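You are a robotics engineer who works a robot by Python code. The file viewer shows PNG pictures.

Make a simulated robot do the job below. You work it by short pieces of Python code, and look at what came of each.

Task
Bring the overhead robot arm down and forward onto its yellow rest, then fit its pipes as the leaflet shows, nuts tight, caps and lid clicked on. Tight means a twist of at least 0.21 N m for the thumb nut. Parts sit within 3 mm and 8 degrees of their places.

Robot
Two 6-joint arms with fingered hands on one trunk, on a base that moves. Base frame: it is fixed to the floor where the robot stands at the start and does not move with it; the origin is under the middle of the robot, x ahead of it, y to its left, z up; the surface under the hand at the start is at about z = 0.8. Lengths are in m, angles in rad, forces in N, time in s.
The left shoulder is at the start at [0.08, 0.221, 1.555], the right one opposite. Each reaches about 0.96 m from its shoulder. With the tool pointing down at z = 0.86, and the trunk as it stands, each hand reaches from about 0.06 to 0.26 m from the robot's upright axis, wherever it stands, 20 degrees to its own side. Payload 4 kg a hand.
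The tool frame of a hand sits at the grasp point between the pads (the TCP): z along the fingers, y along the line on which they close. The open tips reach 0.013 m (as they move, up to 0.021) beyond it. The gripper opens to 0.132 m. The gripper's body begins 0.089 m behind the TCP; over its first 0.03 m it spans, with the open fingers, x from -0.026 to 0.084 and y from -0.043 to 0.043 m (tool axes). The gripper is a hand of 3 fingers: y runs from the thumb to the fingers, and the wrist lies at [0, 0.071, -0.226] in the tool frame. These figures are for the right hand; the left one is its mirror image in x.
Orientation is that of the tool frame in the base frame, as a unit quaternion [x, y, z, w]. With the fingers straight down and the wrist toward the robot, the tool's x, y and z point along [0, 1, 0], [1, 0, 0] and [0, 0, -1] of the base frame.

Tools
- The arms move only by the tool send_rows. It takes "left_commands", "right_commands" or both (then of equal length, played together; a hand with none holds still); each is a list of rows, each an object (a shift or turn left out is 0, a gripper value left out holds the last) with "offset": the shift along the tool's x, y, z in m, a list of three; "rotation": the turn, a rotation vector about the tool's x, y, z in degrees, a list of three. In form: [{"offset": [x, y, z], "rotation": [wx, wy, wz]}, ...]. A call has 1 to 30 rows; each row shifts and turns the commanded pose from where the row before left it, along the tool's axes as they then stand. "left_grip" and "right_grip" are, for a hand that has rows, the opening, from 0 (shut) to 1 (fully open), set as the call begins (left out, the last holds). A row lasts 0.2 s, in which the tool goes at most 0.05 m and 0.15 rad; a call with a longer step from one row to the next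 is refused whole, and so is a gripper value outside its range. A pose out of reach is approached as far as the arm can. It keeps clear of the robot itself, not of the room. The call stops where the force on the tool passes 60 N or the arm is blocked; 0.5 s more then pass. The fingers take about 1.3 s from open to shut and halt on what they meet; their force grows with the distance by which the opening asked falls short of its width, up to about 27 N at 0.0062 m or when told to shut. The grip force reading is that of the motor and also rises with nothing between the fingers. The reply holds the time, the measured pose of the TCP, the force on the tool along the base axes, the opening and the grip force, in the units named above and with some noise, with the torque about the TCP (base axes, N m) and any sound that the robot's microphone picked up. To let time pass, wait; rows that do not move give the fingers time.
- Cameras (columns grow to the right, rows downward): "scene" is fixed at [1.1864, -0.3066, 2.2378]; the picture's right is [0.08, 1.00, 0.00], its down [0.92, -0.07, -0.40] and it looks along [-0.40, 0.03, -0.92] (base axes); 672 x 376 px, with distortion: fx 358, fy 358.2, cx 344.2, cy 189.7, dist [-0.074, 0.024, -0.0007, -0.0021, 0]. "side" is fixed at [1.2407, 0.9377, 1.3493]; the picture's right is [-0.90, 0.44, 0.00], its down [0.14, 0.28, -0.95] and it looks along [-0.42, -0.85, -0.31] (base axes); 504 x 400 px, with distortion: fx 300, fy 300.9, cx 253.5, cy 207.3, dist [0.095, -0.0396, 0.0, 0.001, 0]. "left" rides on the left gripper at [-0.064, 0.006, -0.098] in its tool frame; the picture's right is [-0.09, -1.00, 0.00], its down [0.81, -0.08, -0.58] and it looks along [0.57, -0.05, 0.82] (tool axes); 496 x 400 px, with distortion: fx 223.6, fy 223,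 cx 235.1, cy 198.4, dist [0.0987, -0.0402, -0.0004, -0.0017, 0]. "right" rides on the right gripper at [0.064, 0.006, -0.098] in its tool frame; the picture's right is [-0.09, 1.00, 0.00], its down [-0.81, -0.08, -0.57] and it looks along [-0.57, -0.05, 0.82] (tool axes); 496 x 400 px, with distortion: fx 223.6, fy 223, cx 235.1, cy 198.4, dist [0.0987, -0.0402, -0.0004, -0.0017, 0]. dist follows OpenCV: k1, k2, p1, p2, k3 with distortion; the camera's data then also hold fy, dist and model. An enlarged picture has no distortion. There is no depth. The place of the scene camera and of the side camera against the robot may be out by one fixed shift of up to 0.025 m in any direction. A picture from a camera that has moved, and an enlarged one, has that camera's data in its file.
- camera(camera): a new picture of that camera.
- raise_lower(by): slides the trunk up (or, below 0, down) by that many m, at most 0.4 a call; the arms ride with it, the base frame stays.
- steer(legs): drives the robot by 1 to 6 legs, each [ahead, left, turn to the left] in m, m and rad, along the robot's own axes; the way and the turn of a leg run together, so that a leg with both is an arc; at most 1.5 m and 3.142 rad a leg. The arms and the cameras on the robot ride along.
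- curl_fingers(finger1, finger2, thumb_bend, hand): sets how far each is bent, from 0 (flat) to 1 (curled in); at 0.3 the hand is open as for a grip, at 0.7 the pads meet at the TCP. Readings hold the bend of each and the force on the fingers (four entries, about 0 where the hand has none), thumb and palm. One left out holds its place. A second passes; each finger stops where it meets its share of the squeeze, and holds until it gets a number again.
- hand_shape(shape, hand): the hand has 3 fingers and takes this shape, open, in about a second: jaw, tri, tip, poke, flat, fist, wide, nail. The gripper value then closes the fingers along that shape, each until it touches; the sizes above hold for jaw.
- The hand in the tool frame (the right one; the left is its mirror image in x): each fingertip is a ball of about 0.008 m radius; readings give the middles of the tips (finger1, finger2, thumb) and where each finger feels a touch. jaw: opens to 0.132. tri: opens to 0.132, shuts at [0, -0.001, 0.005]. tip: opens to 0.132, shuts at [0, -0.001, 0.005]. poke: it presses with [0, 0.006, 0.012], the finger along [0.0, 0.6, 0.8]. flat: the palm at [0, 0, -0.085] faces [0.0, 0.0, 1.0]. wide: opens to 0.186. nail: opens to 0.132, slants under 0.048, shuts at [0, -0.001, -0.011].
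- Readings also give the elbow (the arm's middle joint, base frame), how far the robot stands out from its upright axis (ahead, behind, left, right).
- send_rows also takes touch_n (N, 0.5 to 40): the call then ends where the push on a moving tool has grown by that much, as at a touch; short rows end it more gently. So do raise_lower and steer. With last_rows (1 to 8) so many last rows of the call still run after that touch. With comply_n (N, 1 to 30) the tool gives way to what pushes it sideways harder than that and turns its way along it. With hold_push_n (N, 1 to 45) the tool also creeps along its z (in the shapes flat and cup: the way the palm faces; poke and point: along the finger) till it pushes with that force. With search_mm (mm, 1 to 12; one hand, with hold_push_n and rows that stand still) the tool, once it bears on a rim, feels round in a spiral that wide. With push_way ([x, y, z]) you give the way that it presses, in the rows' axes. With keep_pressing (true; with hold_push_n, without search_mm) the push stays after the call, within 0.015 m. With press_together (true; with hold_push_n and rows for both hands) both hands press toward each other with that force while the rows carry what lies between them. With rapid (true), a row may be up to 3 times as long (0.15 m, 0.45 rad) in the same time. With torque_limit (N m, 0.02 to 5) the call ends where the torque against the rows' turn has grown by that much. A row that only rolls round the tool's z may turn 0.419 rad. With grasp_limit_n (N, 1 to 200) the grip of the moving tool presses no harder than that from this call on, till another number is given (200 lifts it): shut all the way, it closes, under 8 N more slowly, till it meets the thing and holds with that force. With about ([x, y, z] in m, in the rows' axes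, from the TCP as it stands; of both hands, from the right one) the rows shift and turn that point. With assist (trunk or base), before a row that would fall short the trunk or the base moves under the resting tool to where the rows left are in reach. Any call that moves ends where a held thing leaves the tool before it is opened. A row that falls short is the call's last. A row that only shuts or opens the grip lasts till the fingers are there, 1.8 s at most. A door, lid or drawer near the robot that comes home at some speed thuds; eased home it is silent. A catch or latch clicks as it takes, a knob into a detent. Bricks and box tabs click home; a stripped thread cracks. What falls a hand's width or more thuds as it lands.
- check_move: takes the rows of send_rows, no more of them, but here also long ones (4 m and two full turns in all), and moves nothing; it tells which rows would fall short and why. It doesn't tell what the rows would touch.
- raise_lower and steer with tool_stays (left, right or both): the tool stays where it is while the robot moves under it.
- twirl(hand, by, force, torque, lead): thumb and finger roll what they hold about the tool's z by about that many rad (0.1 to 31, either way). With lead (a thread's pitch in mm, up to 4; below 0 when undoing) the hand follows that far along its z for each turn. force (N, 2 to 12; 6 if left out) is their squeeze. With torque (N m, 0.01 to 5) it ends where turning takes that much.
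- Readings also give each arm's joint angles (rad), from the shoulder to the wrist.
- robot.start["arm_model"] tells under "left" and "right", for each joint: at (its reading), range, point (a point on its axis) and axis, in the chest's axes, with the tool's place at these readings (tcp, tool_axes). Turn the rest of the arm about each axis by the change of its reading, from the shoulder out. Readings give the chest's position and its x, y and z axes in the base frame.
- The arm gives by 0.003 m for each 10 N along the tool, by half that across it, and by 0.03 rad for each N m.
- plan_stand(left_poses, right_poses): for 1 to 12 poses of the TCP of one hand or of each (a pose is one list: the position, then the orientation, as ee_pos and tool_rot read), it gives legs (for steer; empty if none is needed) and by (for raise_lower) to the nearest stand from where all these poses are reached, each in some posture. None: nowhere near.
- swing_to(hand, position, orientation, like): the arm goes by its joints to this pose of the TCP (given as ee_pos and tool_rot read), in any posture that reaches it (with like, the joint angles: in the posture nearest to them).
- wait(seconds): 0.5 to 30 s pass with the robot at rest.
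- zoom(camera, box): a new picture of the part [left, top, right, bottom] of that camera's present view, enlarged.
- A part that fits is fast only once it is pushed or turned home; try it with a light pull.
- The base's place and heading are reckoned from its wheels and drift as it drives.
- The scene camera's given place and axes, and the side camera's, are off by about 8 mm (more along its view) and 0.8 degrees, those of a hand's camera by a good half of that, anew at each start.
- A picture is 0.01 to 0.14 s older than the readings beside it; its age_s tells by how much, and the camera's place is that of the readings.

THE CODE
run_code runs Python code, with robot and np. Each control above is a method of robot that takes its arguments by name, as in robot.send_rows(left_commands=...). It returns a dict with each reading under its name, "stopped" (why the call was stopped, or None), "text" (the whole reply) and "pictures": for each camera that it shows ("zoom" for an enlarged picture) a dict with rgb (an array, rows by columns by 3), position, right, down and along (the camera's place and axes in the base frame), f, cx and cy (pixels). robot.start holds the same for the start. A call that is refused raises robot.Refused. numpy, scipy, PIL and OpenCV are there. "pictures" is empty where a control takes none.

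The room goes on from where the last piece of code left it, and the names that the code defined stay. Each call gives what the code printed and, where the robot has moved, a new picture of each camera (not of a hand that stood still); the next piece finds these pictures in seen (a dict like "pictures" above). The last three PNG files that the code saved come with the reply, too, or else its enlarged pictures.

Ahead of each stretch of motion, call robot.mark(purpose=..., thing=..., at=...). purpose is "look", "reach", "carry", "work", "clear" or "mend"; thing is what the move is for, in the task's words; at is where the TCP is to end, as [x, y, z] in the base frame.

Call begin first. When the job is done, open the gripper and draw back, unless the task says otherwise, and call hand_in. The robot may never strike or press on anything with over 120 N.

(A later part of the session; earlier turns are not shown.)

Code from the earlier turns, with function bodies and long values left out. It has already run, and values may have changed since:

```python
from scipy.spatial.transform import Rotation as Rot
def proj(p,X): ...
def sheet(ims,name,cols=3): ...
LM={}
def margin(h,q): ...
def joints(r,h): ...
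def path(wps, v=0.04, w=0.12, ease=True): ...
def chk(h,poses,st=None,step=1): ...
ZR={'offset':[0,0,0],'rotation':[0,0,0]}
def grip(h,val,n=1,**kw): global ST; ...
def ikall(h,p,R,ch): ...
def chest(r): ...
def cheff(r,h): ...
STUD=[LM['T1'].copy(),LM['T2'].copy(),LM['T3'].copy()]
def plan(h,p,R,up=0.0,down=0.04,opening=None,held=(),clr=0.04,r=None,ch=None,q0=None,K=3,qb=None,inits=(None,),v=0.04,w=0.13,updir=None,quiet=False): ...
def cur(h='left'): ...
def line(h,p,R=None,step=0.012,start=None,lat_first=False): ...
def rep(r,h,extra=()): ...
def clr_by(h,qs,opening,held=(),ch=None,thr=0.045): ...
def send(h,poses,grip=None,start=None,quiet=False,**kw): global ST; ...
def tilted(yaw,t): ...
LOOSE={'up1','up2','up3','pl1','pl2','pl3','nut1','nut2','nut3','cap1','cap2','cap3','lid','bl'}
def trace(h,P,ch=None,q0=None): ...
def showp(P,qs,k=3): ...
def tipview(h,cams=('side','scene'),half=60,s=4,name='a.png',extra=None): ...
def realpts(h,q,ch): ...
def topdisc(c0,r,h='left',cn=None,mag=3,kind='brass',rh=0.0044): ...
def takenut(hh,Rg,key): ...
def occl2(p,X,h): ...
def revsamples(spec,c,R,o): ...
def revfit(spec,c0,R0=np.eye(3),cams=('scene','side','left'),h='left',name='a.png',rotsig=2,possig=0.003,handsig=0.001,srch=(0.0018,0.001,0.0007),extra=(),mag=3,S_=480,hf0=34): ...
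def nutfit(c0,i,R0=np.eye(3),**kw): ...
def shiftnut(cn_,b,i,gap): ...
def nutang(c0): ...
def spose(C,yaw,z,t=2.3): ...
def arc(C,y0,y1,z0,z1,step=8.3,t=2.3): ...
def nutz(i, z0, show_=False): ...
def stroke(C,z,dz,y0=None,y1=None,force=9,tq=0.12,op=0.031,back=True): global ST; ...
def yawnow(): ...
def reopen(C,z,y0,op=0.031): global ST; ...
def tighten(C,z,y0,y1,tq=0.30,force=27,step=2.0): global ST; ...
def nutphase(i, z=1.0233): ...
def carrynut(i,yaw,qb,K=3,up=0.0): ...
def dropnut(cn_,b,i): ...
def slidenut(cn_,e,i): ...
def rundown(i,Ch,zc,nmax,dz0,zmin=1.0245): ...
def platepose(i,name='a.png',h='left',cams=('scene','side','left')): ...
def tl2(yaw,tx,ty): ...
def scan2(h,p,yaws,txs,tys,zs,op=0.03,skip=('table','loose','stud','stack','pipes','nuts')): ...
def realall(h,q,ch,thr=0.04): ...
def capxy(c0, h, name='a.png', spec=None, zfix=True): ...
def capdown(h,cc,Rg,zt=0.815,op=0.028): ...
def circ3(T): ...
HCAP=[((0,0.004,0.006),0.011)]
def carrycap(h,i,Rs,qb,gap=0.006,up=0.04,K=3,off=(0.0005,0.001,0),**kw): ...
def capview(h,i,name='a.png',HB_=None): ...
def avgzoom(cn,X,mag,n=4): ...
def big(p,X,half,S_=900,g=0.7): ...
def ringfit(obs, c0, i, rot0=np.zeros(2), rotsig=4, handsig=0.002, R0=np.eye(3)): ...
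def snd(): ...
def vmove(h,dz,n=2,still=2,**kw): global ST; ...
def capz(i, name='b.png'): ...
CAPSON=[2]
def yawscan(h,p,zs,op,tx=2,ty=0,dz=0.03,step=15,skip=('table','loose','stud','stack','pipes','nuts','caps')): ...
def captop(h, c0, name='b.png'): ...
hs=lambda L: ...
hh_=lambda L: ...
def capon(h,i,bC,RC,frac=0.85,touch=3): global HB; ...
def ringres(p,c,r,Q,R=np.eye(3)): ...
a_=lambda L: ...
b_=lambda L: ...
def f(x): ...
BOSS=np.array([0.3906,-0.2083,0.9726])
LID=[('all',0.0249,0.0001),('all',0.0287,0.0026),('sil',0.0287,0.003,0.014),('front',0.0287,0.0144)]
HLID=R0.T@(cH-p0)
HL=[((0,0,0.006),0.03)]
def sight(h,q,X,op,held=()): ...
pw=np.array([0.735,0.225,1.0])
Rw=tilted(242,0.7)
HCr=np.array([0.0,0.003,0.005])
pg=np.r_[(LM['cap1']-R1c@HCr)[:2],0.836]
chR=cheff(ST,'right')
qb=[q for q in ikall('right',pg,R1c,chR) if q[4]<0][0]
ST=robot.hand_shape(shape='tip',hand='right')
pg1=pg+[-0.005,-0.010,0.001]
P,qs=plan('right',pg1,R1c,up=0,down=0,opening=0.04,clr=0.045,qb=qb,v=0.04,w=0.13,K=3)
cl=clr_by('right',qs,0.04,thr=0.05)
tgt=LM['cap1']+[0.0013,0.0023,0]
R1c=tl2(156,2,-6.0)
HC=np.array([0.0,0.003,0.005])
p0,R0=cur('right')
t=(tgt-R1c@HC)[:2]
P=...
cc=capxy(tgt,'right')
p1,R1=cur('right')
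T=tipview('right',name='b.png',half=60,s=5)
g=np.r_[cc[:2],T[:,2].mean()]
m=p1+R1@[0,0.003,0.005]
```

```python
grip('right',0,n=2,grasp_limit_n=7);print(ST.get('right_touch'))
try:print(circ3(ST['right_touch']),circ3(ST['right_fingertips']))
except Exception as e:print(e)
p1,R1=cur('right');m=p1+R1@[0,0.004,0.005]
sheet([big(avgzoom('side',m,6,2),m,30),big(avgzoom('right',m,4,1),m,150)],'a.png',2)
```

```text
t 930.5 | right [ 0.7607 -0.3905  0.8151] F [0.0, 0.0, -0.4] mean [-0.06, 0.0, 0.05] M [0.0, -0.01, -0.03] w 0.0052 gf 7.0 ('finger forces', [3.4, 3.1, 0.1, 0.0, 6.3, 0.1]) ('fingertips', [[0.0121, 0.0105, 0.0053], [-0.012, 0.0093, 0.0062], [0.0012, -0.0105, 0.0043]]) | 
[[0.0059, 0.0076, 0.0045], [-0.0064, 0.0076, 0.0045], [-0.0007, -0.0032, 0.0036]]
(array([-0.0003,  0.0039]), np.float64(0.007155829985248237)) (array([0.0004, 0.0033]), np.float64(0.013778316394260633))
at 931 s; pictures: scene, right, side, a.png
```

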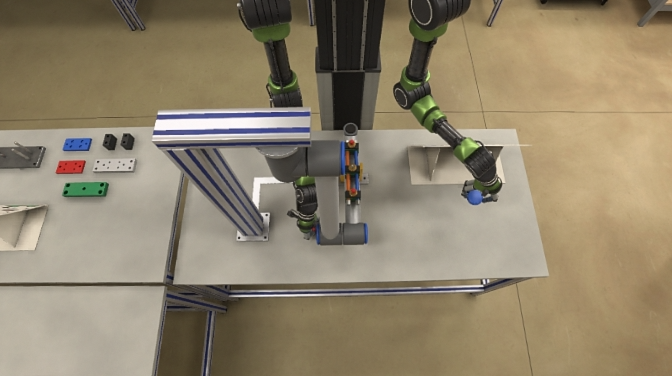

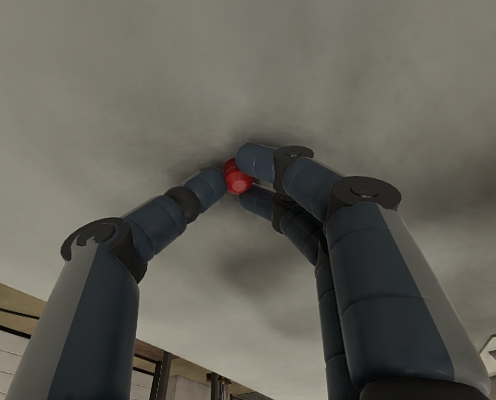

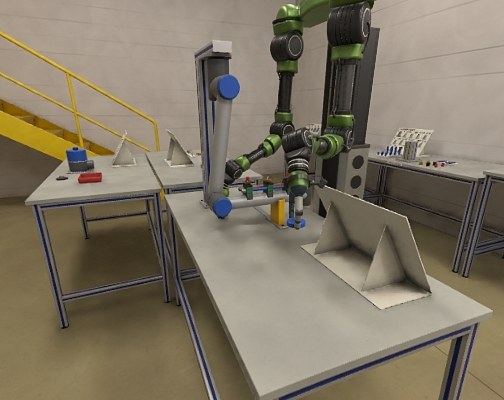

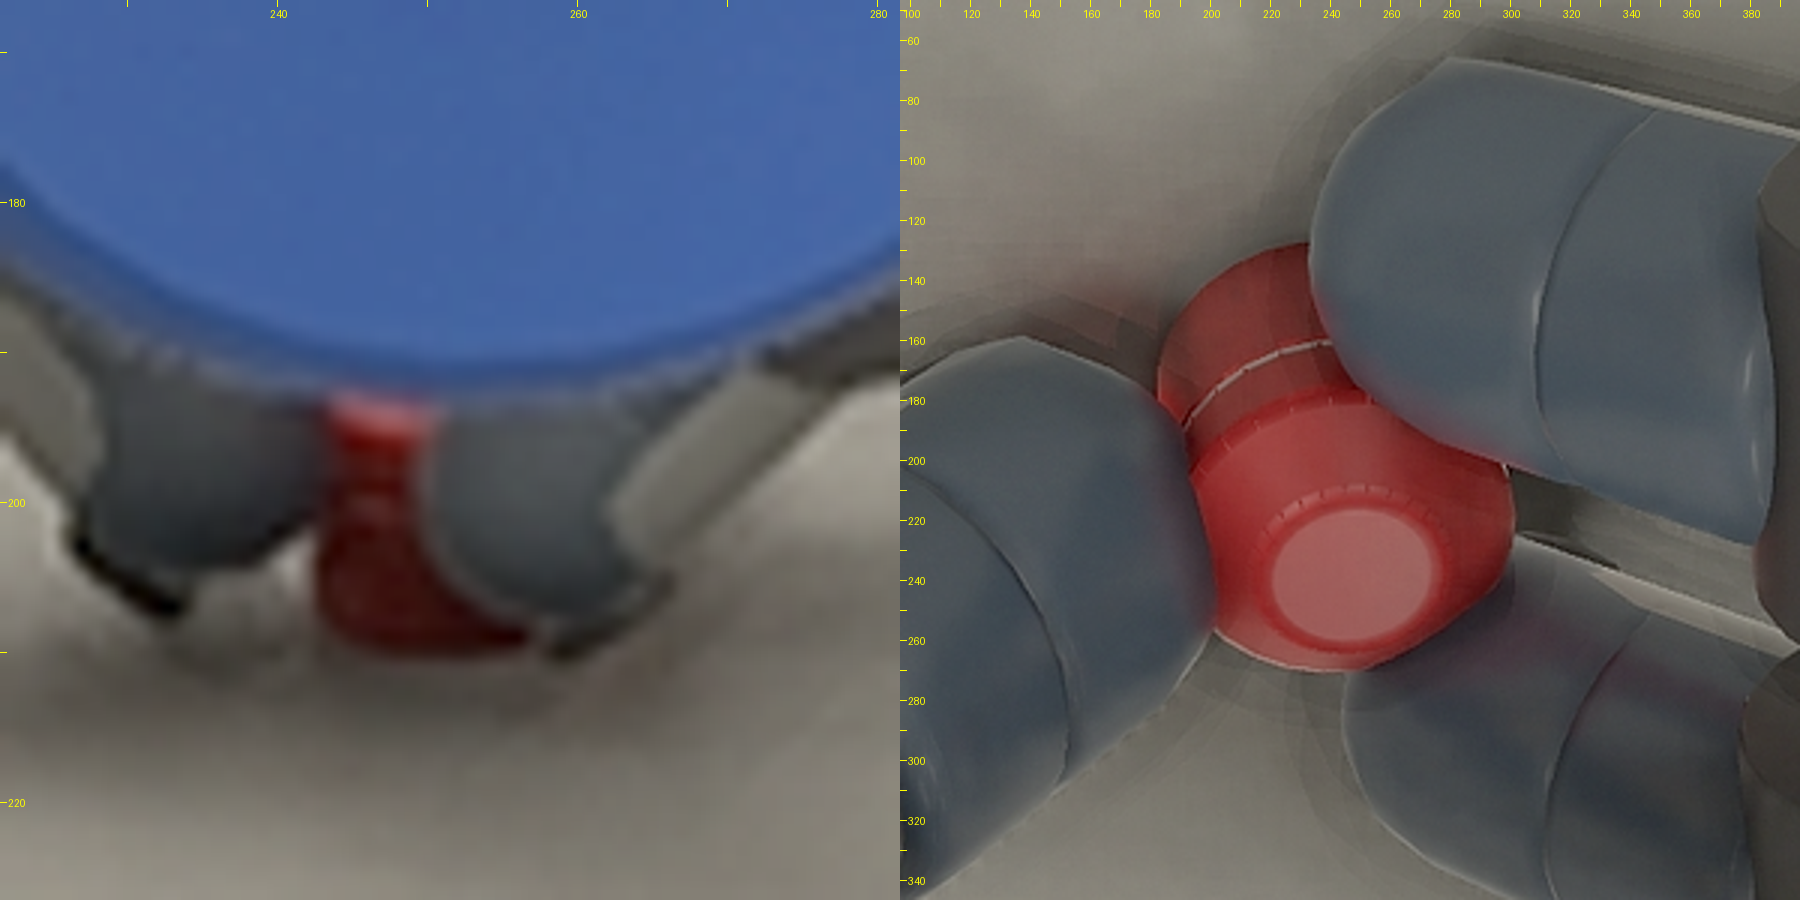

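```python
LOOSE.discard('cap1');HB=np.array([0,0.0037,0.005])+R1.T@[0,0,-0.0103];print(HB)
Rs=tl2(165,2,-6.0);qb=[q for q in ikall('right',STUD[1]+[0,0,0.02],Rs,cheff(ST,'right')) if q[4]<0][0]
ud=np.array([-0.5,-0.55,0.67]);ud/=np.linalg.norm(ud)
P=carrycap('right',1,Rs,qb,gap=0.0075,up=0.035,off=(0.001,0.002,0),updir=ud);print(chk('right',P))
qs=trace('right',P);print([clr_by('right',[q],0.008,HCAP,thr=0.05) for q in qs[:5]])
```

```text
[0.0011 0.0033 0.0152]
rows 12 len 0.377 free (0.021, 0, 'held', 'table') all (0.007, 11, 'held', 'stud') margin [0.84 0.78 0.28 2.28 0.42 0.68] |j6|min 0.66 qend [-1.02 -0.31  2.21 -0.58 -1.55 -1.97] zmax 1.086
{'table': (0.011, 0, 'held'), 'ovup': (0.042, 6, 'palm'), 'ovel': (0.022, 0, 'palm'), 'stud': (0.007, 11, 'held'), 'stack': (0.032, 11, 'held'), 'nuts': (0.018, 11, 'held')}
   [ 0.75  -0.403  0.829] [-0.19 -0.12  1.36 -0.44 -0.66 -2.28] tilt 6 yaw 156
   [ 0.732 -0.407  0.86 ] [-0.18 -0.21  1.54 -0.38 -0.72 -2.32] tilt 8 yaw 155
   [ 0.714 -0.399  0.894] [-0.2  -0.29  1.7  -0.36 -0.8  -2.31] tilt 9 yaw 153
   [ 0.698 -0.385  0.927] [-0.26 -0.34  1.84 -0.36 -0.9  -2.28] tilt 10 yaw 154
   [ 0.684 -0.364  0.957] [-0.35 -0.37  1.95 -0.38 -1.01 -2.25] tilt 9 yaw 155
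   [ 0.674 -0.34   0.986] [-0.46 -0.37  2.04 -0.41 -1.14 -2.21] tilt 8 yaw 157
   [ 0.666 -0.318  1.017] [-0.56 -0.36  2.12 -0.45 -1.25 -2.19] tilt 8 yaw 158
   [ 0.658 -0.297  1.05 ] [-0.64 -0.35  2.2  -0.47 -1.37 -2.16] tilt 8 yaw 159
   [ 0.644 -0.275  1.078] [-0.74 -0.33  2.27 -0.5  -1.47 -2.13] tilt 8 yaw 160
   [ 0.621 -0.246  1.086] [-0.88 -0.31  2.29 -0.54 -1.56 -2.07] tilt 8 yaw 162
   [ 0.595 -0.221  1.073] [-1.02 -0.3   2.24 -0.58 -1.59 -2.  ] tilt 6 yaw 165
   [ 0.595 -0.22   1.058] [-1.02 -0.31  2.21 -0.58 -1.55 -1.97] tilt 6 yaw 165
   [ 0.595 -0.22   1.058] [-1.02 -0.31  2.21 -0.58 -1.55 -1.97] tilt 6 yaw 165
[{}, {}, {}, {}, {}, {}, {}, {}, {}, {}, {}, {}]
every row is in reach
[{'table': (0.011, 0, 'held'), 'ovup': (0.045, 0, 'hand'), 'ovel': (0.022, 0, 'palm')}, {'table': (0.043, 0, 'held'), 'ovel': (0.039, 0, 'palm')}, {'ovel': (0.045, 0, 'finger')}, {'ovel': (0.046, 0, 'finger')}, {}]
at 931 s; pictures: scene, side
```

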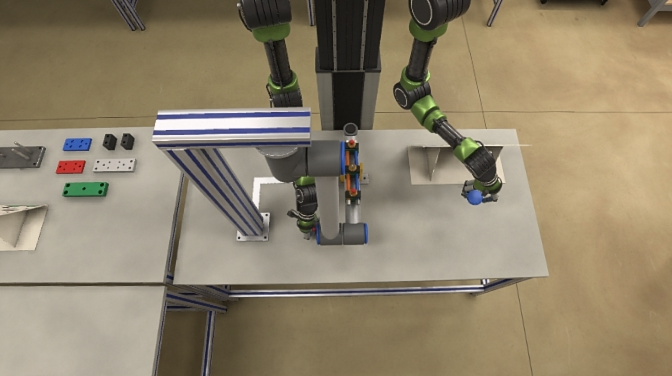

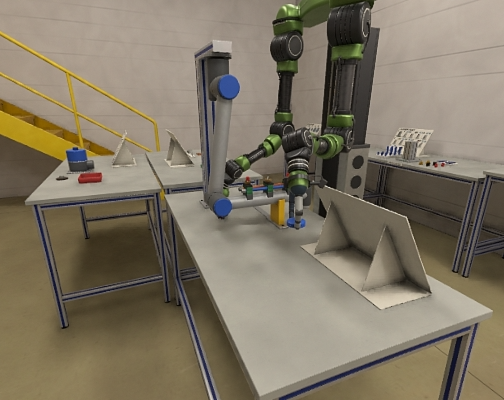

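```python
robot.mark(purpose='carry',thing='red cap',at=[float(x) for x in P[-1][0]-[0,0,0.016]])
p0,R0=cur('right');send('right',[(p0+[-0.001,-0.0015,0.005],R0)]+P,start=(p0,R0));print(ST['right_finger forces'],ST['right_touch'],circ3(ST['right_touch']),snd(),ST['left_finger forces'],chest(ST)[0])
capview('right',1,name='b.png')
p,R=cur('right');b=p+R@HB;m=(b+STUD[1])/2+[0,0,0.002]
pS=avgzoom('side',m,6);pH=avgzoom('right',m,4,1);sheet([big(pS,m,30),big(pH,m,150)],'a.png',2);print(proj(pS,m),proj(pH,m))
```

```text
t 933.6 | right [ 0.5944 -0.2227  1.0554] F [-0.2, -0.5, -0.7] mean None M [-0.04, -0.01, 0.02] w 0.005 gf 7.3 | 
   at [ 0.5942 -0.2213  1.0556] err [-0.4 -0.8 -2.1] mm [-0.24  0.    0.41] deg
[3.7, 3.9, 0.0, 0.1, 6.0, 0.0] [[0.0057, 0.0085, 0.0058], [-0.0062, 0.0074, 0.0047], [0.0002, -0.0046, 0.0039]] (array([0.0002, 0.0031]), np.float64(0.007705499510074859)) [] [6.6, 6.5, 0.0, 0.1, 12.8, 0.1] [ 0.3141 -0.2136  1.5828]
model bottom - tip [0.6 1.1 5.4]
[[253.0915 197.8942]] [[249.1694 195.8674]]
at 934 s; pictures: scene, right, side, b.png, a.png
```

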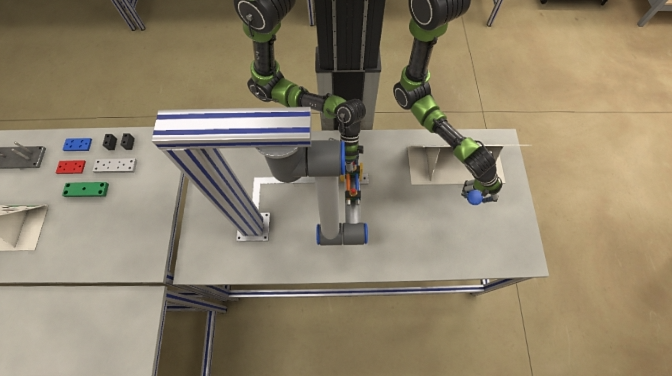

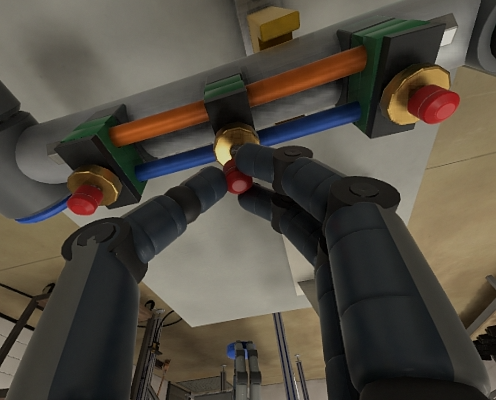

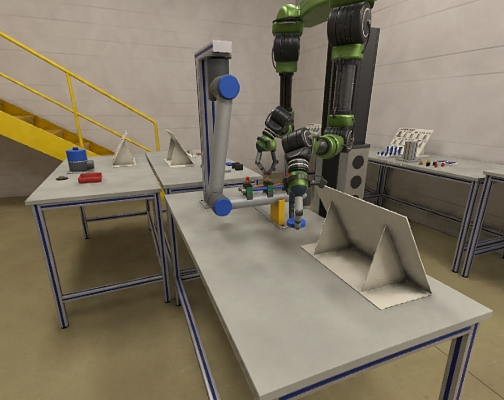

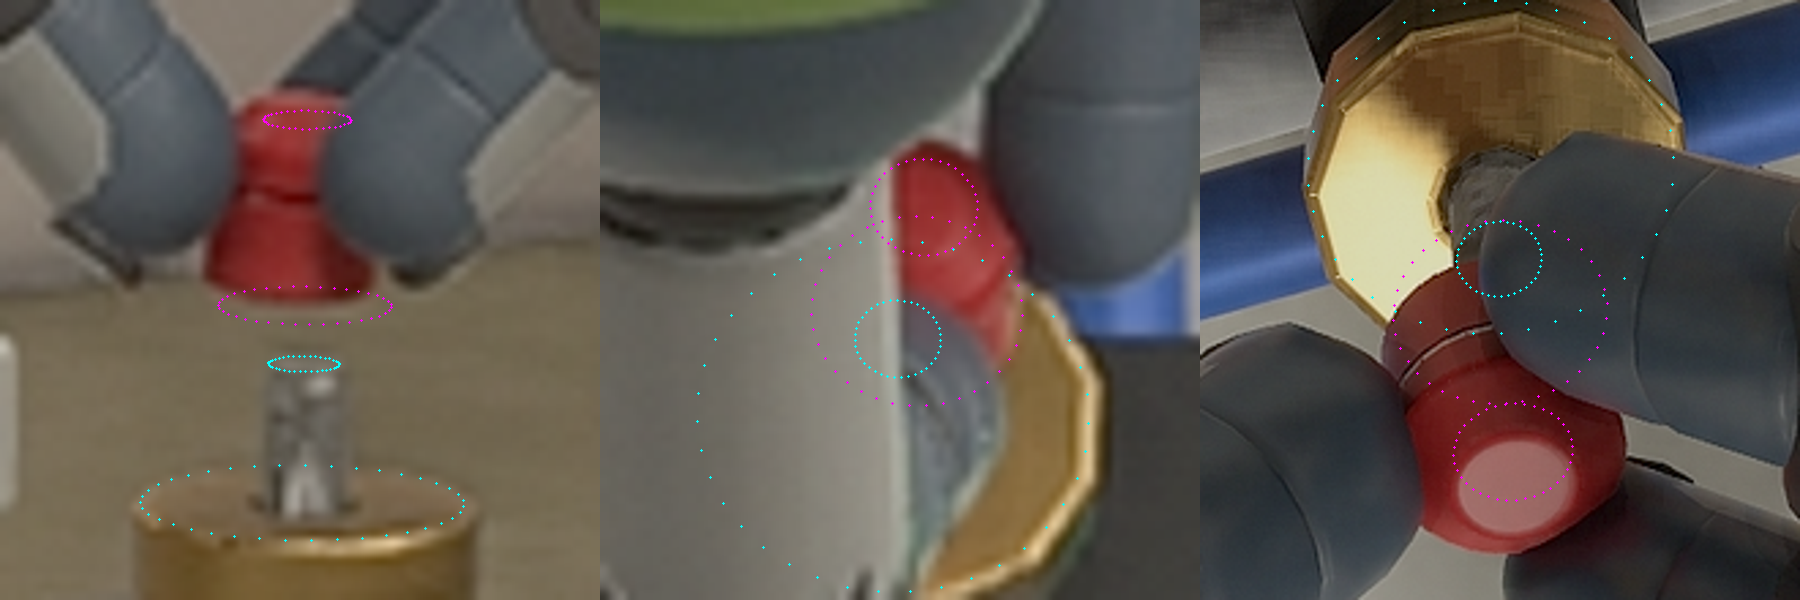

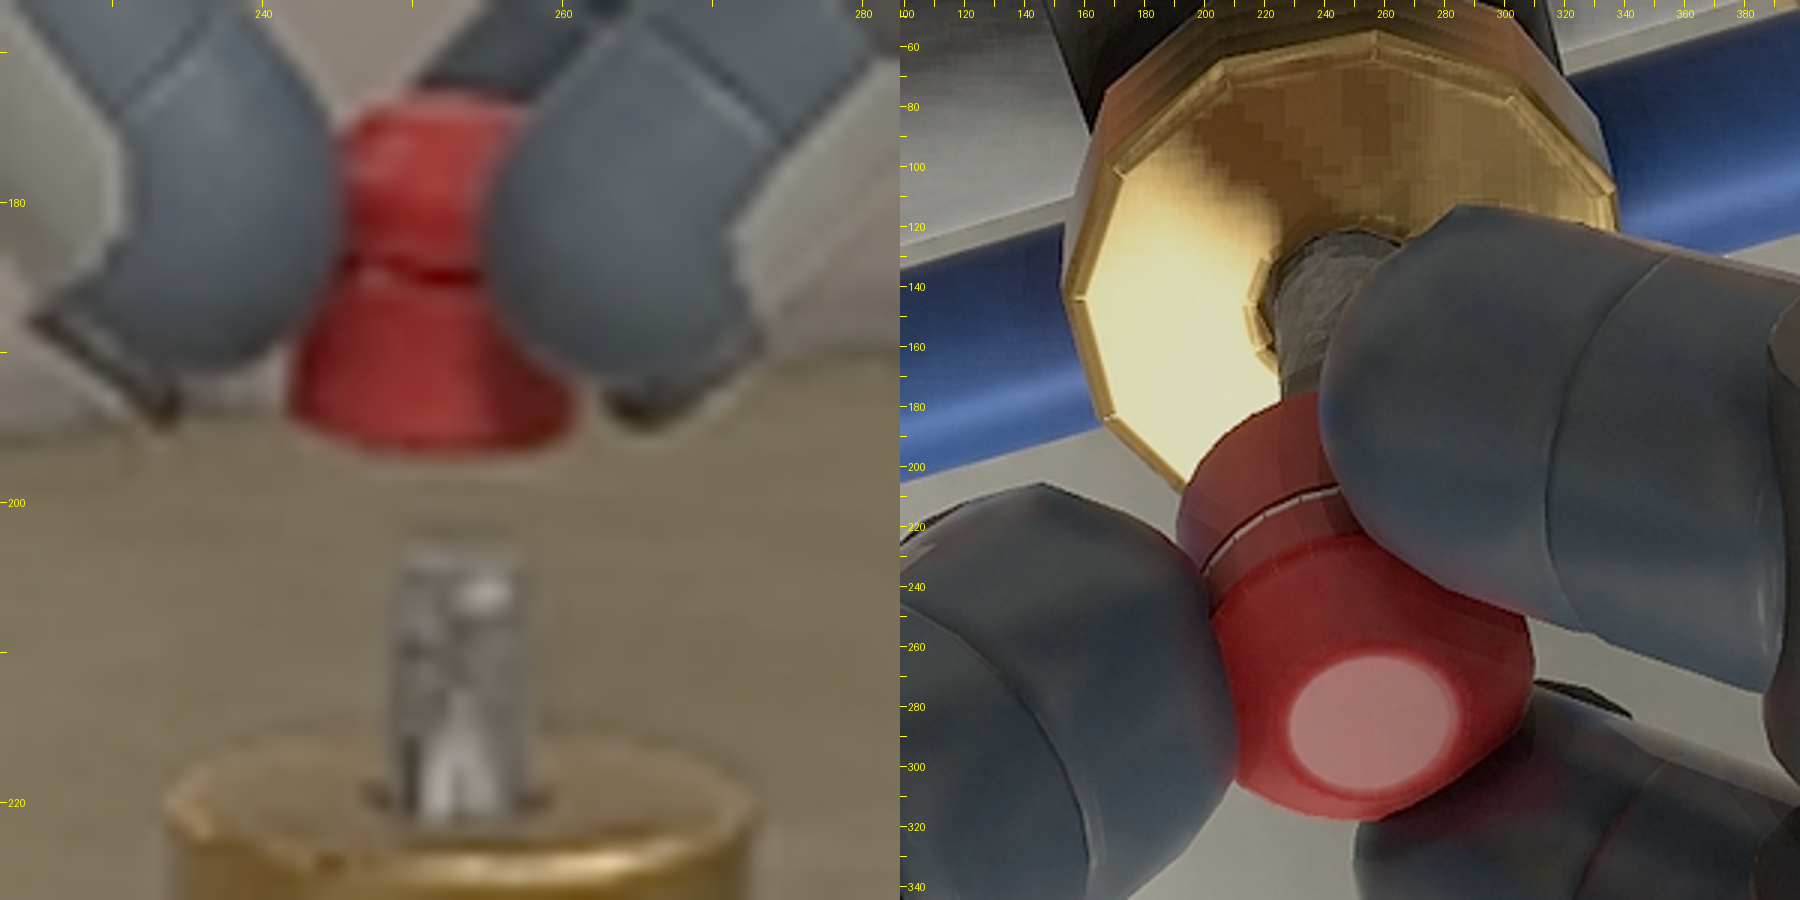

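```python
hs=lambda L:[np.array([240+(x-262)/15,180+(y-202)/15]) for x,y in L];hh_=lambda L:[np.array([120+(x-964)/3,60+(y-46)/3]) for x,y in L]
obs=[(pH,1,'cap',0.0036,0,hh_([(1286,728),(1458,716),(1375,652),(1365,793),(1312,675),(1432,768)])),
(pH,1,'cap',0.00735,0.003,hh_([(1238,785),(1290,810),(1350,821),(1385,818),(1535,665),(1528,620),(1215,615),(1255,565),(1320,538),(1360,535)])),
(pH,1,'cap',0.00735,0.016,hh_([(1320,392),(1280,398),(1235,425),(1195,468),(1176,520)])),
(pH,1,'fix',0.0141,0.0126,hh_([(1378,30),(1222,58),(1105,165),(1070,298),(1103,420),(1518,90),(1615,190)])),
(pS,0,'cap',0.00735,0.016,hs([(290,412),(330,445),(400,459),(470,459),(540,447),(578,405)])),
(pS,0,'cap',0.0037,0,hs([(420,93),(470,91),(375,102)])),
(pS,0,'fix',0.0139,0.0126,hs([(165,803),(757,803),(460,858),(330,742),(620,742)]))]
cC,RC,bC=ringfit(obs,b+[0,0,0.018],1,rotsig=6);p,R=cur('right');print('in tool',R.T@(bC-p),R.T@RC[:,2])
```

```text
bottom - tip [1.6 0.9 7.1] axis [-0.053 -0.029  0.998] hand off [-0.1  0.8  1.6] sd [ 0.2  0.3  0.2 12.5 17.4  0.2  0.3  0.8] res [ 0.3 -0.2  0.3  0.2  0.3  0.2 -0.2  0.5  0.3  0.4  0.2 -0.5  0.3 -1.1 -0.5  0.3  1.4  0.3  0.6 -0.  -0.8 -0.6 -0.4  0.3 -0.1 -2.6  1.4 -3.4 -0.6 -0.8 -1.3
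 -1.   0.1 -2.1 -0.3 -0.7 -0.5 -1.5 -3.3  1.5 -0.7 -1.7]
in tool [0.0009 0.0023 0.0134] [-0.0591  0.0773 -0.9952]
at 934 s; pictures: none, as the robot has not moved
```

```python
capon('right',1,bC,RC)
```

```text
margin 0.38
t 936.3 | right [ 0.5916 -0.2227  1.0427] F [0.1, -0.2, 1.2] mean None M [-0.02, -0.01, 0.01] w 0.0049 gf 7.0 | stopped in row 10 (right hand): the force on the tool changed by as much as was asked; the commanded pose now lies on the row's line, as far along as the tool got
   at [ 0.5936 -0.2216  1.0417] err [0.4 0.2 4.6] mm [ 0.13 -0.16  0.06] deg
bottom vs tip [ 0.5  0.2 -6.7] [4.2, 4.4, 0.0, 0.0, 6.8, 0.0] []
model bottom - tip [ 0.5  0.2 -6.7]
at 936 s; pictures: scene, right, side, a.png
```

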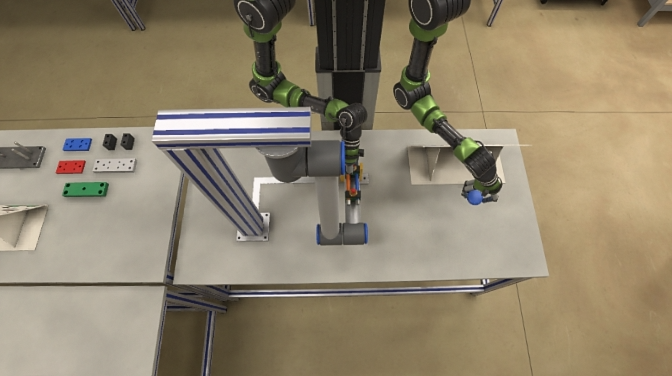

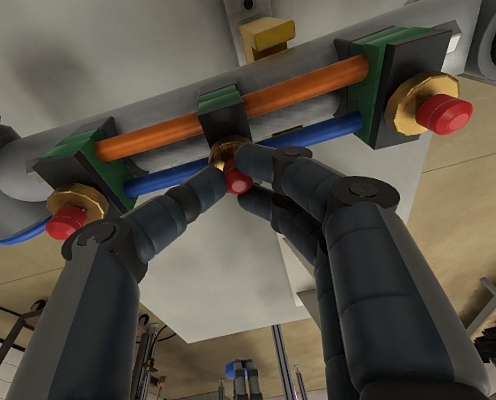

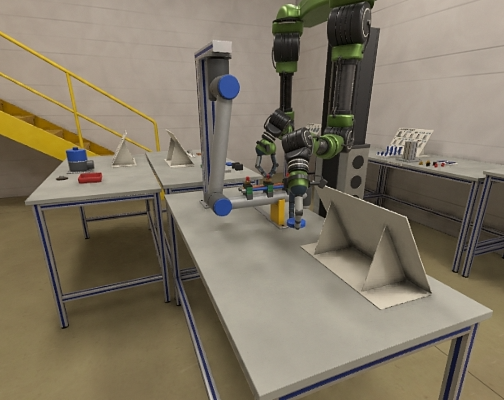

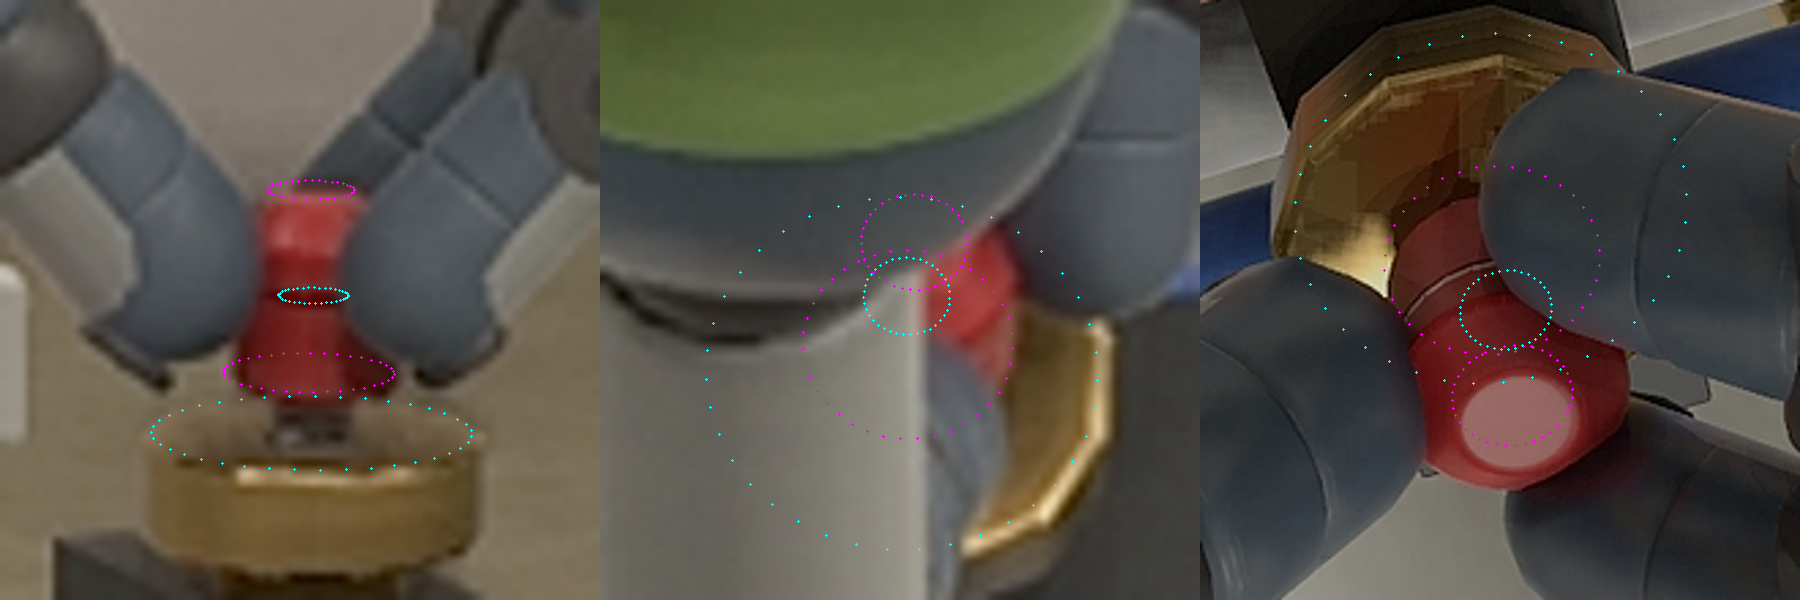

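```python
robot.mark(purpose='work',thing='red cap',at=[0.593,-0.2216,1.039])
p,R=cur('right');way=[float(x) for x in R.T@[0,0,-1]]
ST=robot.send_rows(right_commands=[dict(ZR) for _ in range(9)],right_grip=0.0,grasp_limit_n=19,hold_push_n=15,push_way=way);rep(ST,'right',('finger forces','fingertips','touch'));print(snd())
z,im=capz(1);print(z);im.save('b.png')
```

```text
t 938.2 | right [ 0.5939 -0.2233  1.0376] F [4.3, -2.9, 14.3] mean [3.14, -2.43, 11.59] M [-0.01, 0.04, -0.01] w 0.0066 gf 19.2 ('finger forces', [13.6, 12.7, 0.1, 0.0, 23.1, 0.0]) ('fingertips', [[0.0115, 0.0086, 0.0045], [-0.0129, 0.0078, 0.0041], [0.0005, -0.0089, 0.0031]]) ('touch', [[0.0069, 0.0069, 0.0043], [-0.0071, 0.0063, 0.0033], [0.0001, -0.0022, 0.0026]]) | heard: snap
['heard: snap']
1.0421
at 938 s; pictures: scene, right, side, b.png
```

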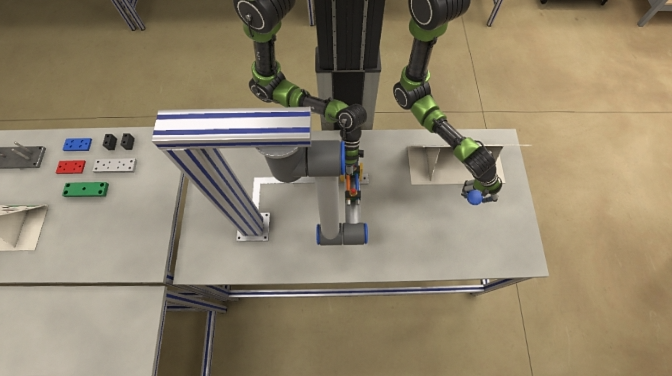

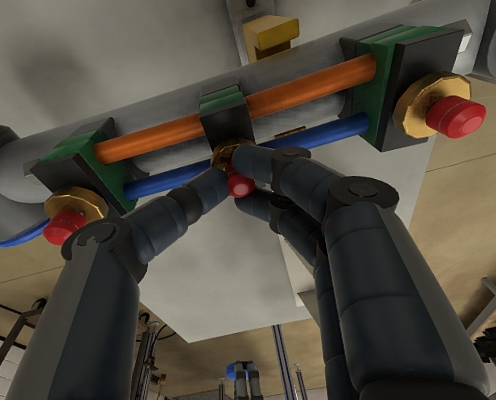

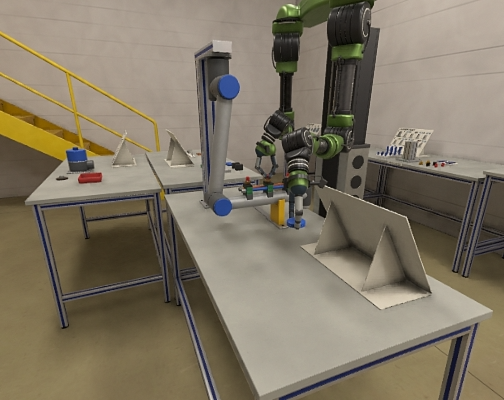

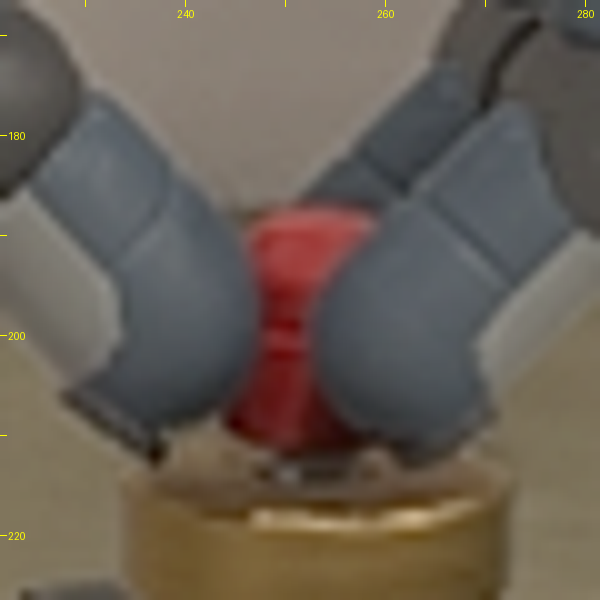

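```python
vmove('right',0.0098,n=9,still=3,right_grip=0.0,grasp_limit_n=15)
print(capz(1)[0]);CAPSON.append(1)
chR=cheff(ST,'right')
for pw in([0.55,-0.42,1.09],[0.53,-0.45,1.08],[0.56,-0.40,1.10]):
    for yw in(110,125,140,155):
        for q in ikall('right',np.array(pw),tilted(yw,0),chR):
            if q[4]<0:print(pw,yw,margin('right',q).min().round(2),clr_by('right',[q],0.06,thr=0.12),q.round(2))
```

```text
t 940.7 | right [ 0.5925 -0.2216  1.0394] F [4.3, -1.0, -5.7] mean [4.45, -0.41, -5.45] M [0.0, -0.04, -0.02] w 0.005 gf 15.0 ('finger forces', [10.2, 10.4, 0.0, 0.0, 14.7, 0.0]) | 
   dz 1.6 []
1.0421
[0.55, -0.42, 1.09] 110 0.08 {'ovbase': (0.109, 0, 'wrist'), 'column': (0.107, 0, 'upper')} [-0.58 -0.57  2.46 -0.74 -1.93 -1.65]
[0.55, -0.42, 1.09] 125 0.08 {'column': (0.108, 0, 'upper')} [-0.59 -0.63  2.49 -0.71 -1.74 -1.82]
[0.55, -0.42, 1.09] 140 0.05 {'column': (0.106, 0, 'upper')} [-0.56 -0.69  2.51 -0.64 -1.53 -2.01]
[0.55, -0.42, 1.09] 155 0.03 {'column': (0.1, 0, 'upper')} [-0.48 -0.75  2.53 -0.53 -1.32 -2.27]
[0.53, -0.45, 1.08] 110 0.09 {'column': (0.098, 0, 'upper')} [-0.47 -0.68  2.48 -0.71 -1.78 -1.67]
[0.53, -0.45, 1.08] 125 0.06 {'column': (0.097, 0, 'upper')} [-0.46 -0.74  2.5  -0.68 -1.58 -1.85]
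[0.53, -0.45, 1.08] 140 0.05 {'column': (0.091, 0, 'upper')} [-0.39 -0.8   2.52 -0.6  -1.35 -2.09]
[0.53, -0.45, 1.08] 155 0.03 {'column': (0.077, 0, 'upper')} [-0.26 -0.85  2.53 -0.44 -1.13 -2.43]
[0.56, -0.4, 1.1] 110 -0.01 {'ovbase': (0.105, 0, 'wrist'), 'ovsh': (0.114, 0, 'wrist'), 'column': (0.111, 0, 'upper')} [-0.65 -0.5   2.45 -0.76 -2.01 -1.65]
[0.56, -0.4, 1.1] 125 0.08 {'ovbase': (0.117, 0, 'wrist'), 'column': (0.112, 0, 'upper')} [-0.66 -0.56  2.48 -0.73 -1.84 -1.81]
[0.56, -0.4, 1.1] 140 0.05 {'column': (0.111, 0, 'upper')} [-0.65 -0.62  2.51 -0.66 -1.64 -1.99]
[0.56, -0.4, 1.1] 155 0.03 {'column': (0.108, 0, 'upper')} [-0.59 -0.68  2.54 -0.56 -1.44 -2.22]
at 941 s; pictures: scene, side, 1964_zoom.png, 1965_zoom.png
```

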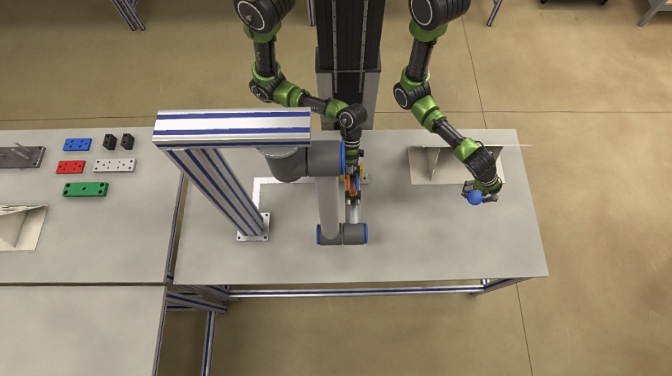

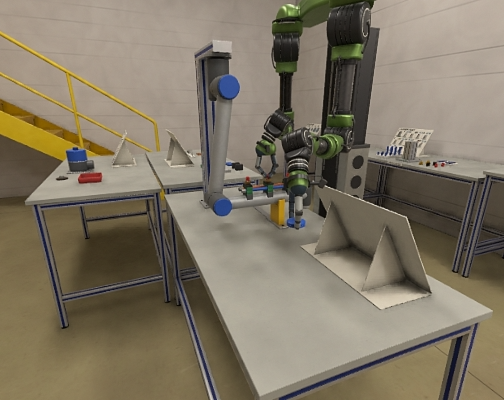

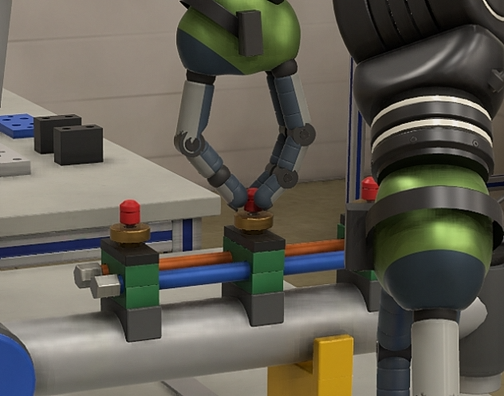

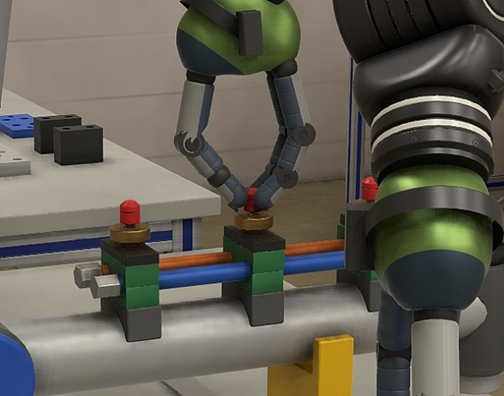

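```python
pw=np.array([0.585,-0.43,1.055]);Rw=tl2(140,4,-8)
robot.mark(purpose='clear',thing='red cap',at=[float(x) for x in pw])
grip('right',0.034/0.132,n=2);print(snd(),capz(1)[0])
qb=[q for q in ikall('right',pw,Rw,cheff(ST,'right')) if q[4]<0][0]
P,qs=plan('right',pw,Rw,up=0.035,down=0,opening=0.034,clr=0.05,qb=qb,v=0.04,w=0.12,K=2)
cl=clr_by('right',qs[1:],0.034,thr=0.07);print(cl,clr_by('right',qs[-1:],0.034,thr=0.11));showp(P,qs,1);t=chk('right',P);print(t)
if 'every row' in t and min([1]+[v[0] for v in cl.values()])>0.02:
    p0,R0=cur('right');send('right',[(p0+[0,0,0.008],R0)]+P,start=(p0,R0));print(snd(),chest(ST)[0],ST['left_finger forces'])
```

```text
t 942.8 | right [ 0.593  -0.2218  1.0391] F [0.0, -0.1, 0.2] mean [0.54, 0.06, -0.07] M [0.0, -0.04, 0.0] w 0.0351 gf 0.0 ('finger forces', [0.0, 0.0, 0.1, 0.1, 0.1, 0.0]) ('fingertips', [[0.0114, 0.0251, 0.0053], [-0.0123, 0.0253, 0.0054], [0.0002, -0.0258, 0.0047]]) | 
[] 1.0421
rows 8 len 0.222 free (0.024, 0, 'finger', 'caps') all (0.014, 0, 'finger', 'caps') margin [0.86 0.49 0.14 2.3  0.35 0.78] |j6|min 1.24 qend [-0.19 -0.66  2.4  -0.39 -1.24 -2.22] zmax 1.098
{'stud': (0.045, 0, 'finger'), 'stack': (0.062, 0, 'finger'), 'nuts': (0.051, 0, 'finger'), 'caps': (0.035, 0, 'finger'), 'column': (0.058, 6, 'elbow')} {'column': (0.058, 0, 'elbow')}
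   [ 0.593 -0.222  1.06 ] [-1.   -0.29  2.2  -0.56 -1.59 -2.01] tilt 5 yaw 165
   [ 0.589 -0.24   1.085] [-0.96 -0.31  2.3  -0.54 -1.65 -2.05] tilt 7 yaw 163
   [ 0.584 -0.274  1.098] [-0.86 -0.38  2.39 -0.5  -1.66 -2.08] tilt 8 yaw 160
   [ 0.584 -0.31   1.093] [-0.74 -0.46  2.43 -0.47 -1.59 -2.09] tilt 9 yaw 156
   [ 0.586 -0.344  1.079] [-0.6  -0.54  2.42 -0.44 -1.48 -2.11] tilt 9 yaw 152
   [ 0.587 -0.379  1.066] [-0.44 -0.6   2.41 -0.42 -1.37 -2.15] tilt 9 yaw 147
   [ 0.586 -0.415  1.057] [-0.26 -0.64  2.4  -0.4  -1.27 -2.2 ] tilt 9 yaw 142
   [ 0.585 -0.43   1.055] [-0.19 -0.66  2.4  -0.39 -1.24 -2.22] tilt 9 yaw 140
   [ 0.585 -0.43   1.055] [-0.19 -0.66  2.4  -0.39 -1.24 -2.22] tilt 9 yaw 140
every row is in reach
t 945.1 | right [ 0.5837 -0.4302  1.0579] F [0.6, -0.7, -0.2] mean None M [-0.03, 0.01, -0.01] w 0.0351 gf 0.0 | 
   at [ 0.5833 -0.4281  1.0569] err [-1.7  1.9  1.9] mm [0.12 0.14 0.11] deg
[] [ 0.315  -0.2131  1.5825] [6.5, 6.4, 0.0, 0.1, 12.8, 0.0]
at 945 s; pictures: scene, right, side, 1968_zoom.png, 1969_zoom.png
```

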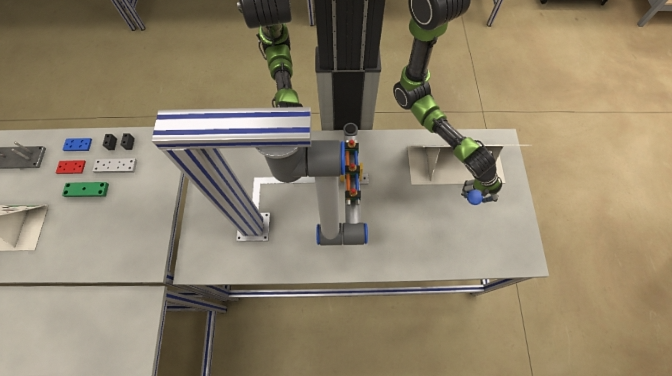

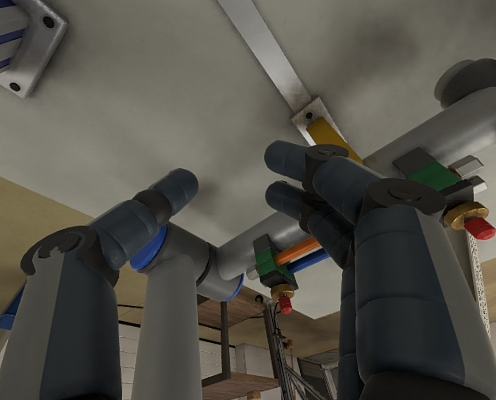

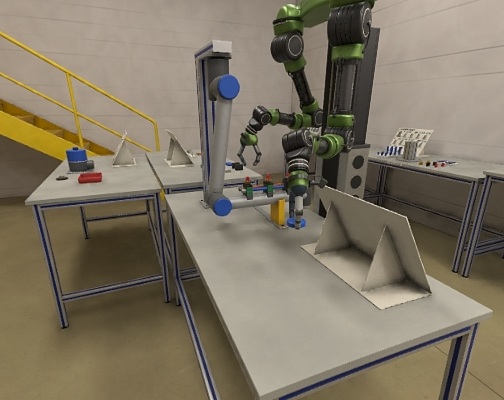

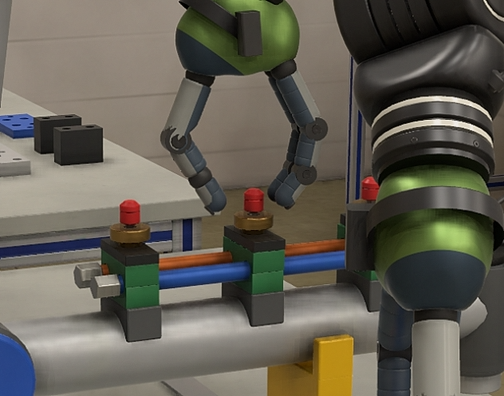

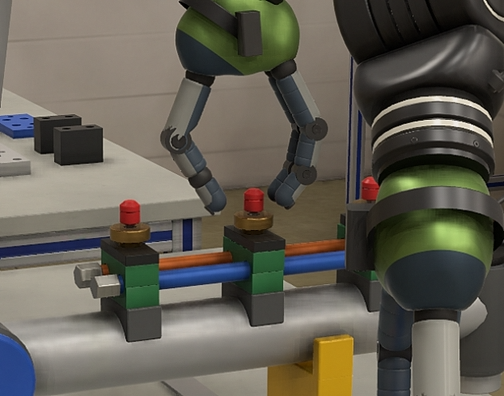

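```python
p0,R0=cur('left');cH,RH=revfit(LID,p0+R0@HLID,cams=('scene','side','left'),rotsig=3,possig=0.003,name='a.png',mag=2,S_=560,handsig=0.002);HLID=R0.T@(cH-p0);AL=R0.T@RH[:,2];print(HLID,AL)
Rb=tilted(102,0.7)
ax=np.cross(Rb@AL,[0,0,1]);Rb=Rot.from_rotvec(ax*0.8).as_matrix()@Rb;print(np.degrees(ax))
pb=BOSS+[0,0,0.0144+0.008]-Rb@HLID
qb=[q for q in ikall('left',pb,Rb,cheff(ST,'left')) if q[4]<0][0];print(qb)
P,qs=plan('left',pb,Rb,up=0,down=0.016,opening=0.057,held=HL,clr=0.045,qb=qb,v=0.04,w=0.11,K=4)
print(clr_by('left',qs,0.057,HL,thr=0.06));showp(P,qs,1);print([realall('left',q,cheff(ST,'left'),0.04) for q in qs]);print(chk('left',P))
```

```text
rev fit shift [-0.7  2.6 -0.3] rot [-0.4  0.5] hand off [-0.3 -0.7  0.3] n [241, 251, 237]
[-0.0001 -0.0006 -0.0018] [ 0.0011 -0.0003 -1.    ]
[-0.7137 -0.0853  0.    ]
[-1.7266 -0.6538  2.2128 -0.3296 -0.9354 -2.6058]
rows 26 len 0.59 free (0.001, 40, 'held', 'ovwr') all (-0.015, 25, 'held', 'ovwr') margin [0.14 0.42 0.14 2.31 0.52 0.34] |j6|min 0.94 qend [-1.73 -0.65  2.21 -0.33 -0.94 -2.61] zmax 1.047
{'leaflet': (0.045, 8, 'finger'), 'ovfore': (-0.004, 25, 'held'), 'ovwr': (-0.015, 25, 'held'), 'stud': (0.051, 19, 'finger'), 'stack': (0.044, 18, 'finger'), 'pipes': (0.035, 25, 'held'), 'nuts': (0.046, 19, 'finger'), 'caps': (0.044, 19, 'finger'), 'column': (0.044, 6, 'elbow')}
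   [0.73  0.209 1.001] [ 0.52 -0.13  1.88 -0.4  -1.2  -2.54] tilt 3 yaw -121
   [0.721 0.183 1.001] [ 0.44 -0.16  1.9  -0.43 -1.25 -2.57] tilt 7 yaw -125
   [0.71  0.157 1.002] [ 0.35 -0.19  1.93 -0.46 -1.29 -2.6 ] tilt 10 yaw -130
   [0.698 0.132 1.003] [ 0.26 -0.22  1.96 -0.49 -1.34 -2.63] tilt 14 yaw -134
   [0.685 0.106 1.005] [ 0.16 -0.25  1.99 -0.52 -1.38 -2.65] tilt 17 yaw -139
   [0.67  0.08  1.006] [ 0.05 -0.29  2.02 -0.54 -1.41 -2.66] tilt 20 yaw -145
   [0.655 0.055 1.008] [-0.06 -0.33  2.05 -0.55 -1.43 -2.66] tilt 22 yaw -150
   [0.637 0.032 1.009] [-0.17 -0.38  2.08 -0.56 -1.45 -2.66] tilt 23 yaw -156
   [0.619 0.012 1.01 ] [-0.29 -0.42  2.12 -0.55 -1.47 -2.65] tilt 24 yaw -162
   [ 0.599 -0.006  1.011] [-0.4  -0.47  2.15 -0.54 -1.48 -2.65] tilt 25 yaw -168
   [ 0.578 -0.022  1.012] [-0.51 -0.51  2.19 -0.52 -1.48 -2.64] tilt 25 yaw -174
   [ 0.557 -0.035  1.014] [-0.63 -0.56  2.22 -0.49 -1.48 -2.63] tilt 25 yaw 180
   [ 0.537 -0.048  1.016] [-0.74 -0.59  2.25 -0.46 -1.48 -2.61] tilt 24 yaw 174
   [ 0.519 -0.059  1.02 ] [-0.86 -0.63  2.29 -0.44 -1.48 -2.59] tilt 23 yaw 167
   [ 0.501 -0.071  1.025] [-0.98 -0.66  2.32 -0.41 -1.47 -2.56] tilt 22 yaw 161
   [ 0.484 -0.083  1.03 ] [-1.1  -0.68  2.35 -0.39 -1.46 -2.52] tilt 20 yaw 154
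   [ 0.468 -0.095  1.036] [-1.23 -0.7   2.38 -0.38 -1.45 -2.49] tilt 19 yaw 148
   [ 0.452 -0.106  1.041] [-1.35 -0.72  2.4  -0.36 -1.43 -2.45] tilt 17 yaw 142
   [ 0.436 -0.117  1.045] [-1.46 -0.73  2.42 -0.35 -1.4  -2.43] tilt 15 yaw 136
   [ 0.421 -0.128  1.047] [-1.55 -0.73  2.43 -0.34 -1.36 -2.41] tilt 13 yaw 130
   [ 0.408 -0.14   1.047] [-1.63 -0.73  2.43 -0.34 -1.32 -2.41] tilt 11 yaw 124
   [ 0.398 -0.153  1.041] [-1.69 -0.72  2.4  -0.33 -1.25 -2.44] tilt 9 yaw 118
   [ 0.393 -0.169  1.033] [-1.72 -0.71  2.37 -0.32 -1.17 -2.49] tilt 6 yaw 112
   [ 0.391 -0.188  1.023] [-1.72 -0.68  2.32 -0.32 -1.08 -2.56] tilt 3 yaw 107
   [ 0.39  -0.208  1.009] [-1.72 -0.66  2.26 -0.32 -0.98 -2.62] tilt 0 yaw 102
   [ 0.39  -0.208  0.993] [-1.73 -0.65  2.21 -0.33 -0.94 -2.61] tilt 0 yaw 102
   [ 0.39  -0.208  0.993] [-1.73 -0.65  2.21 -0.33 -0.94 -2.61] tilt 0 yaw 102
[{}, {}, {}, {}, {}, {}, {}, {}, {}, {}, {}, {}, {}, {}, {}, {}, {}, {}, {}, {}, {}, {}, {}, {}, {}, {}]
every row is in reach
at 945 s; pictures: scene, side, a.png
```

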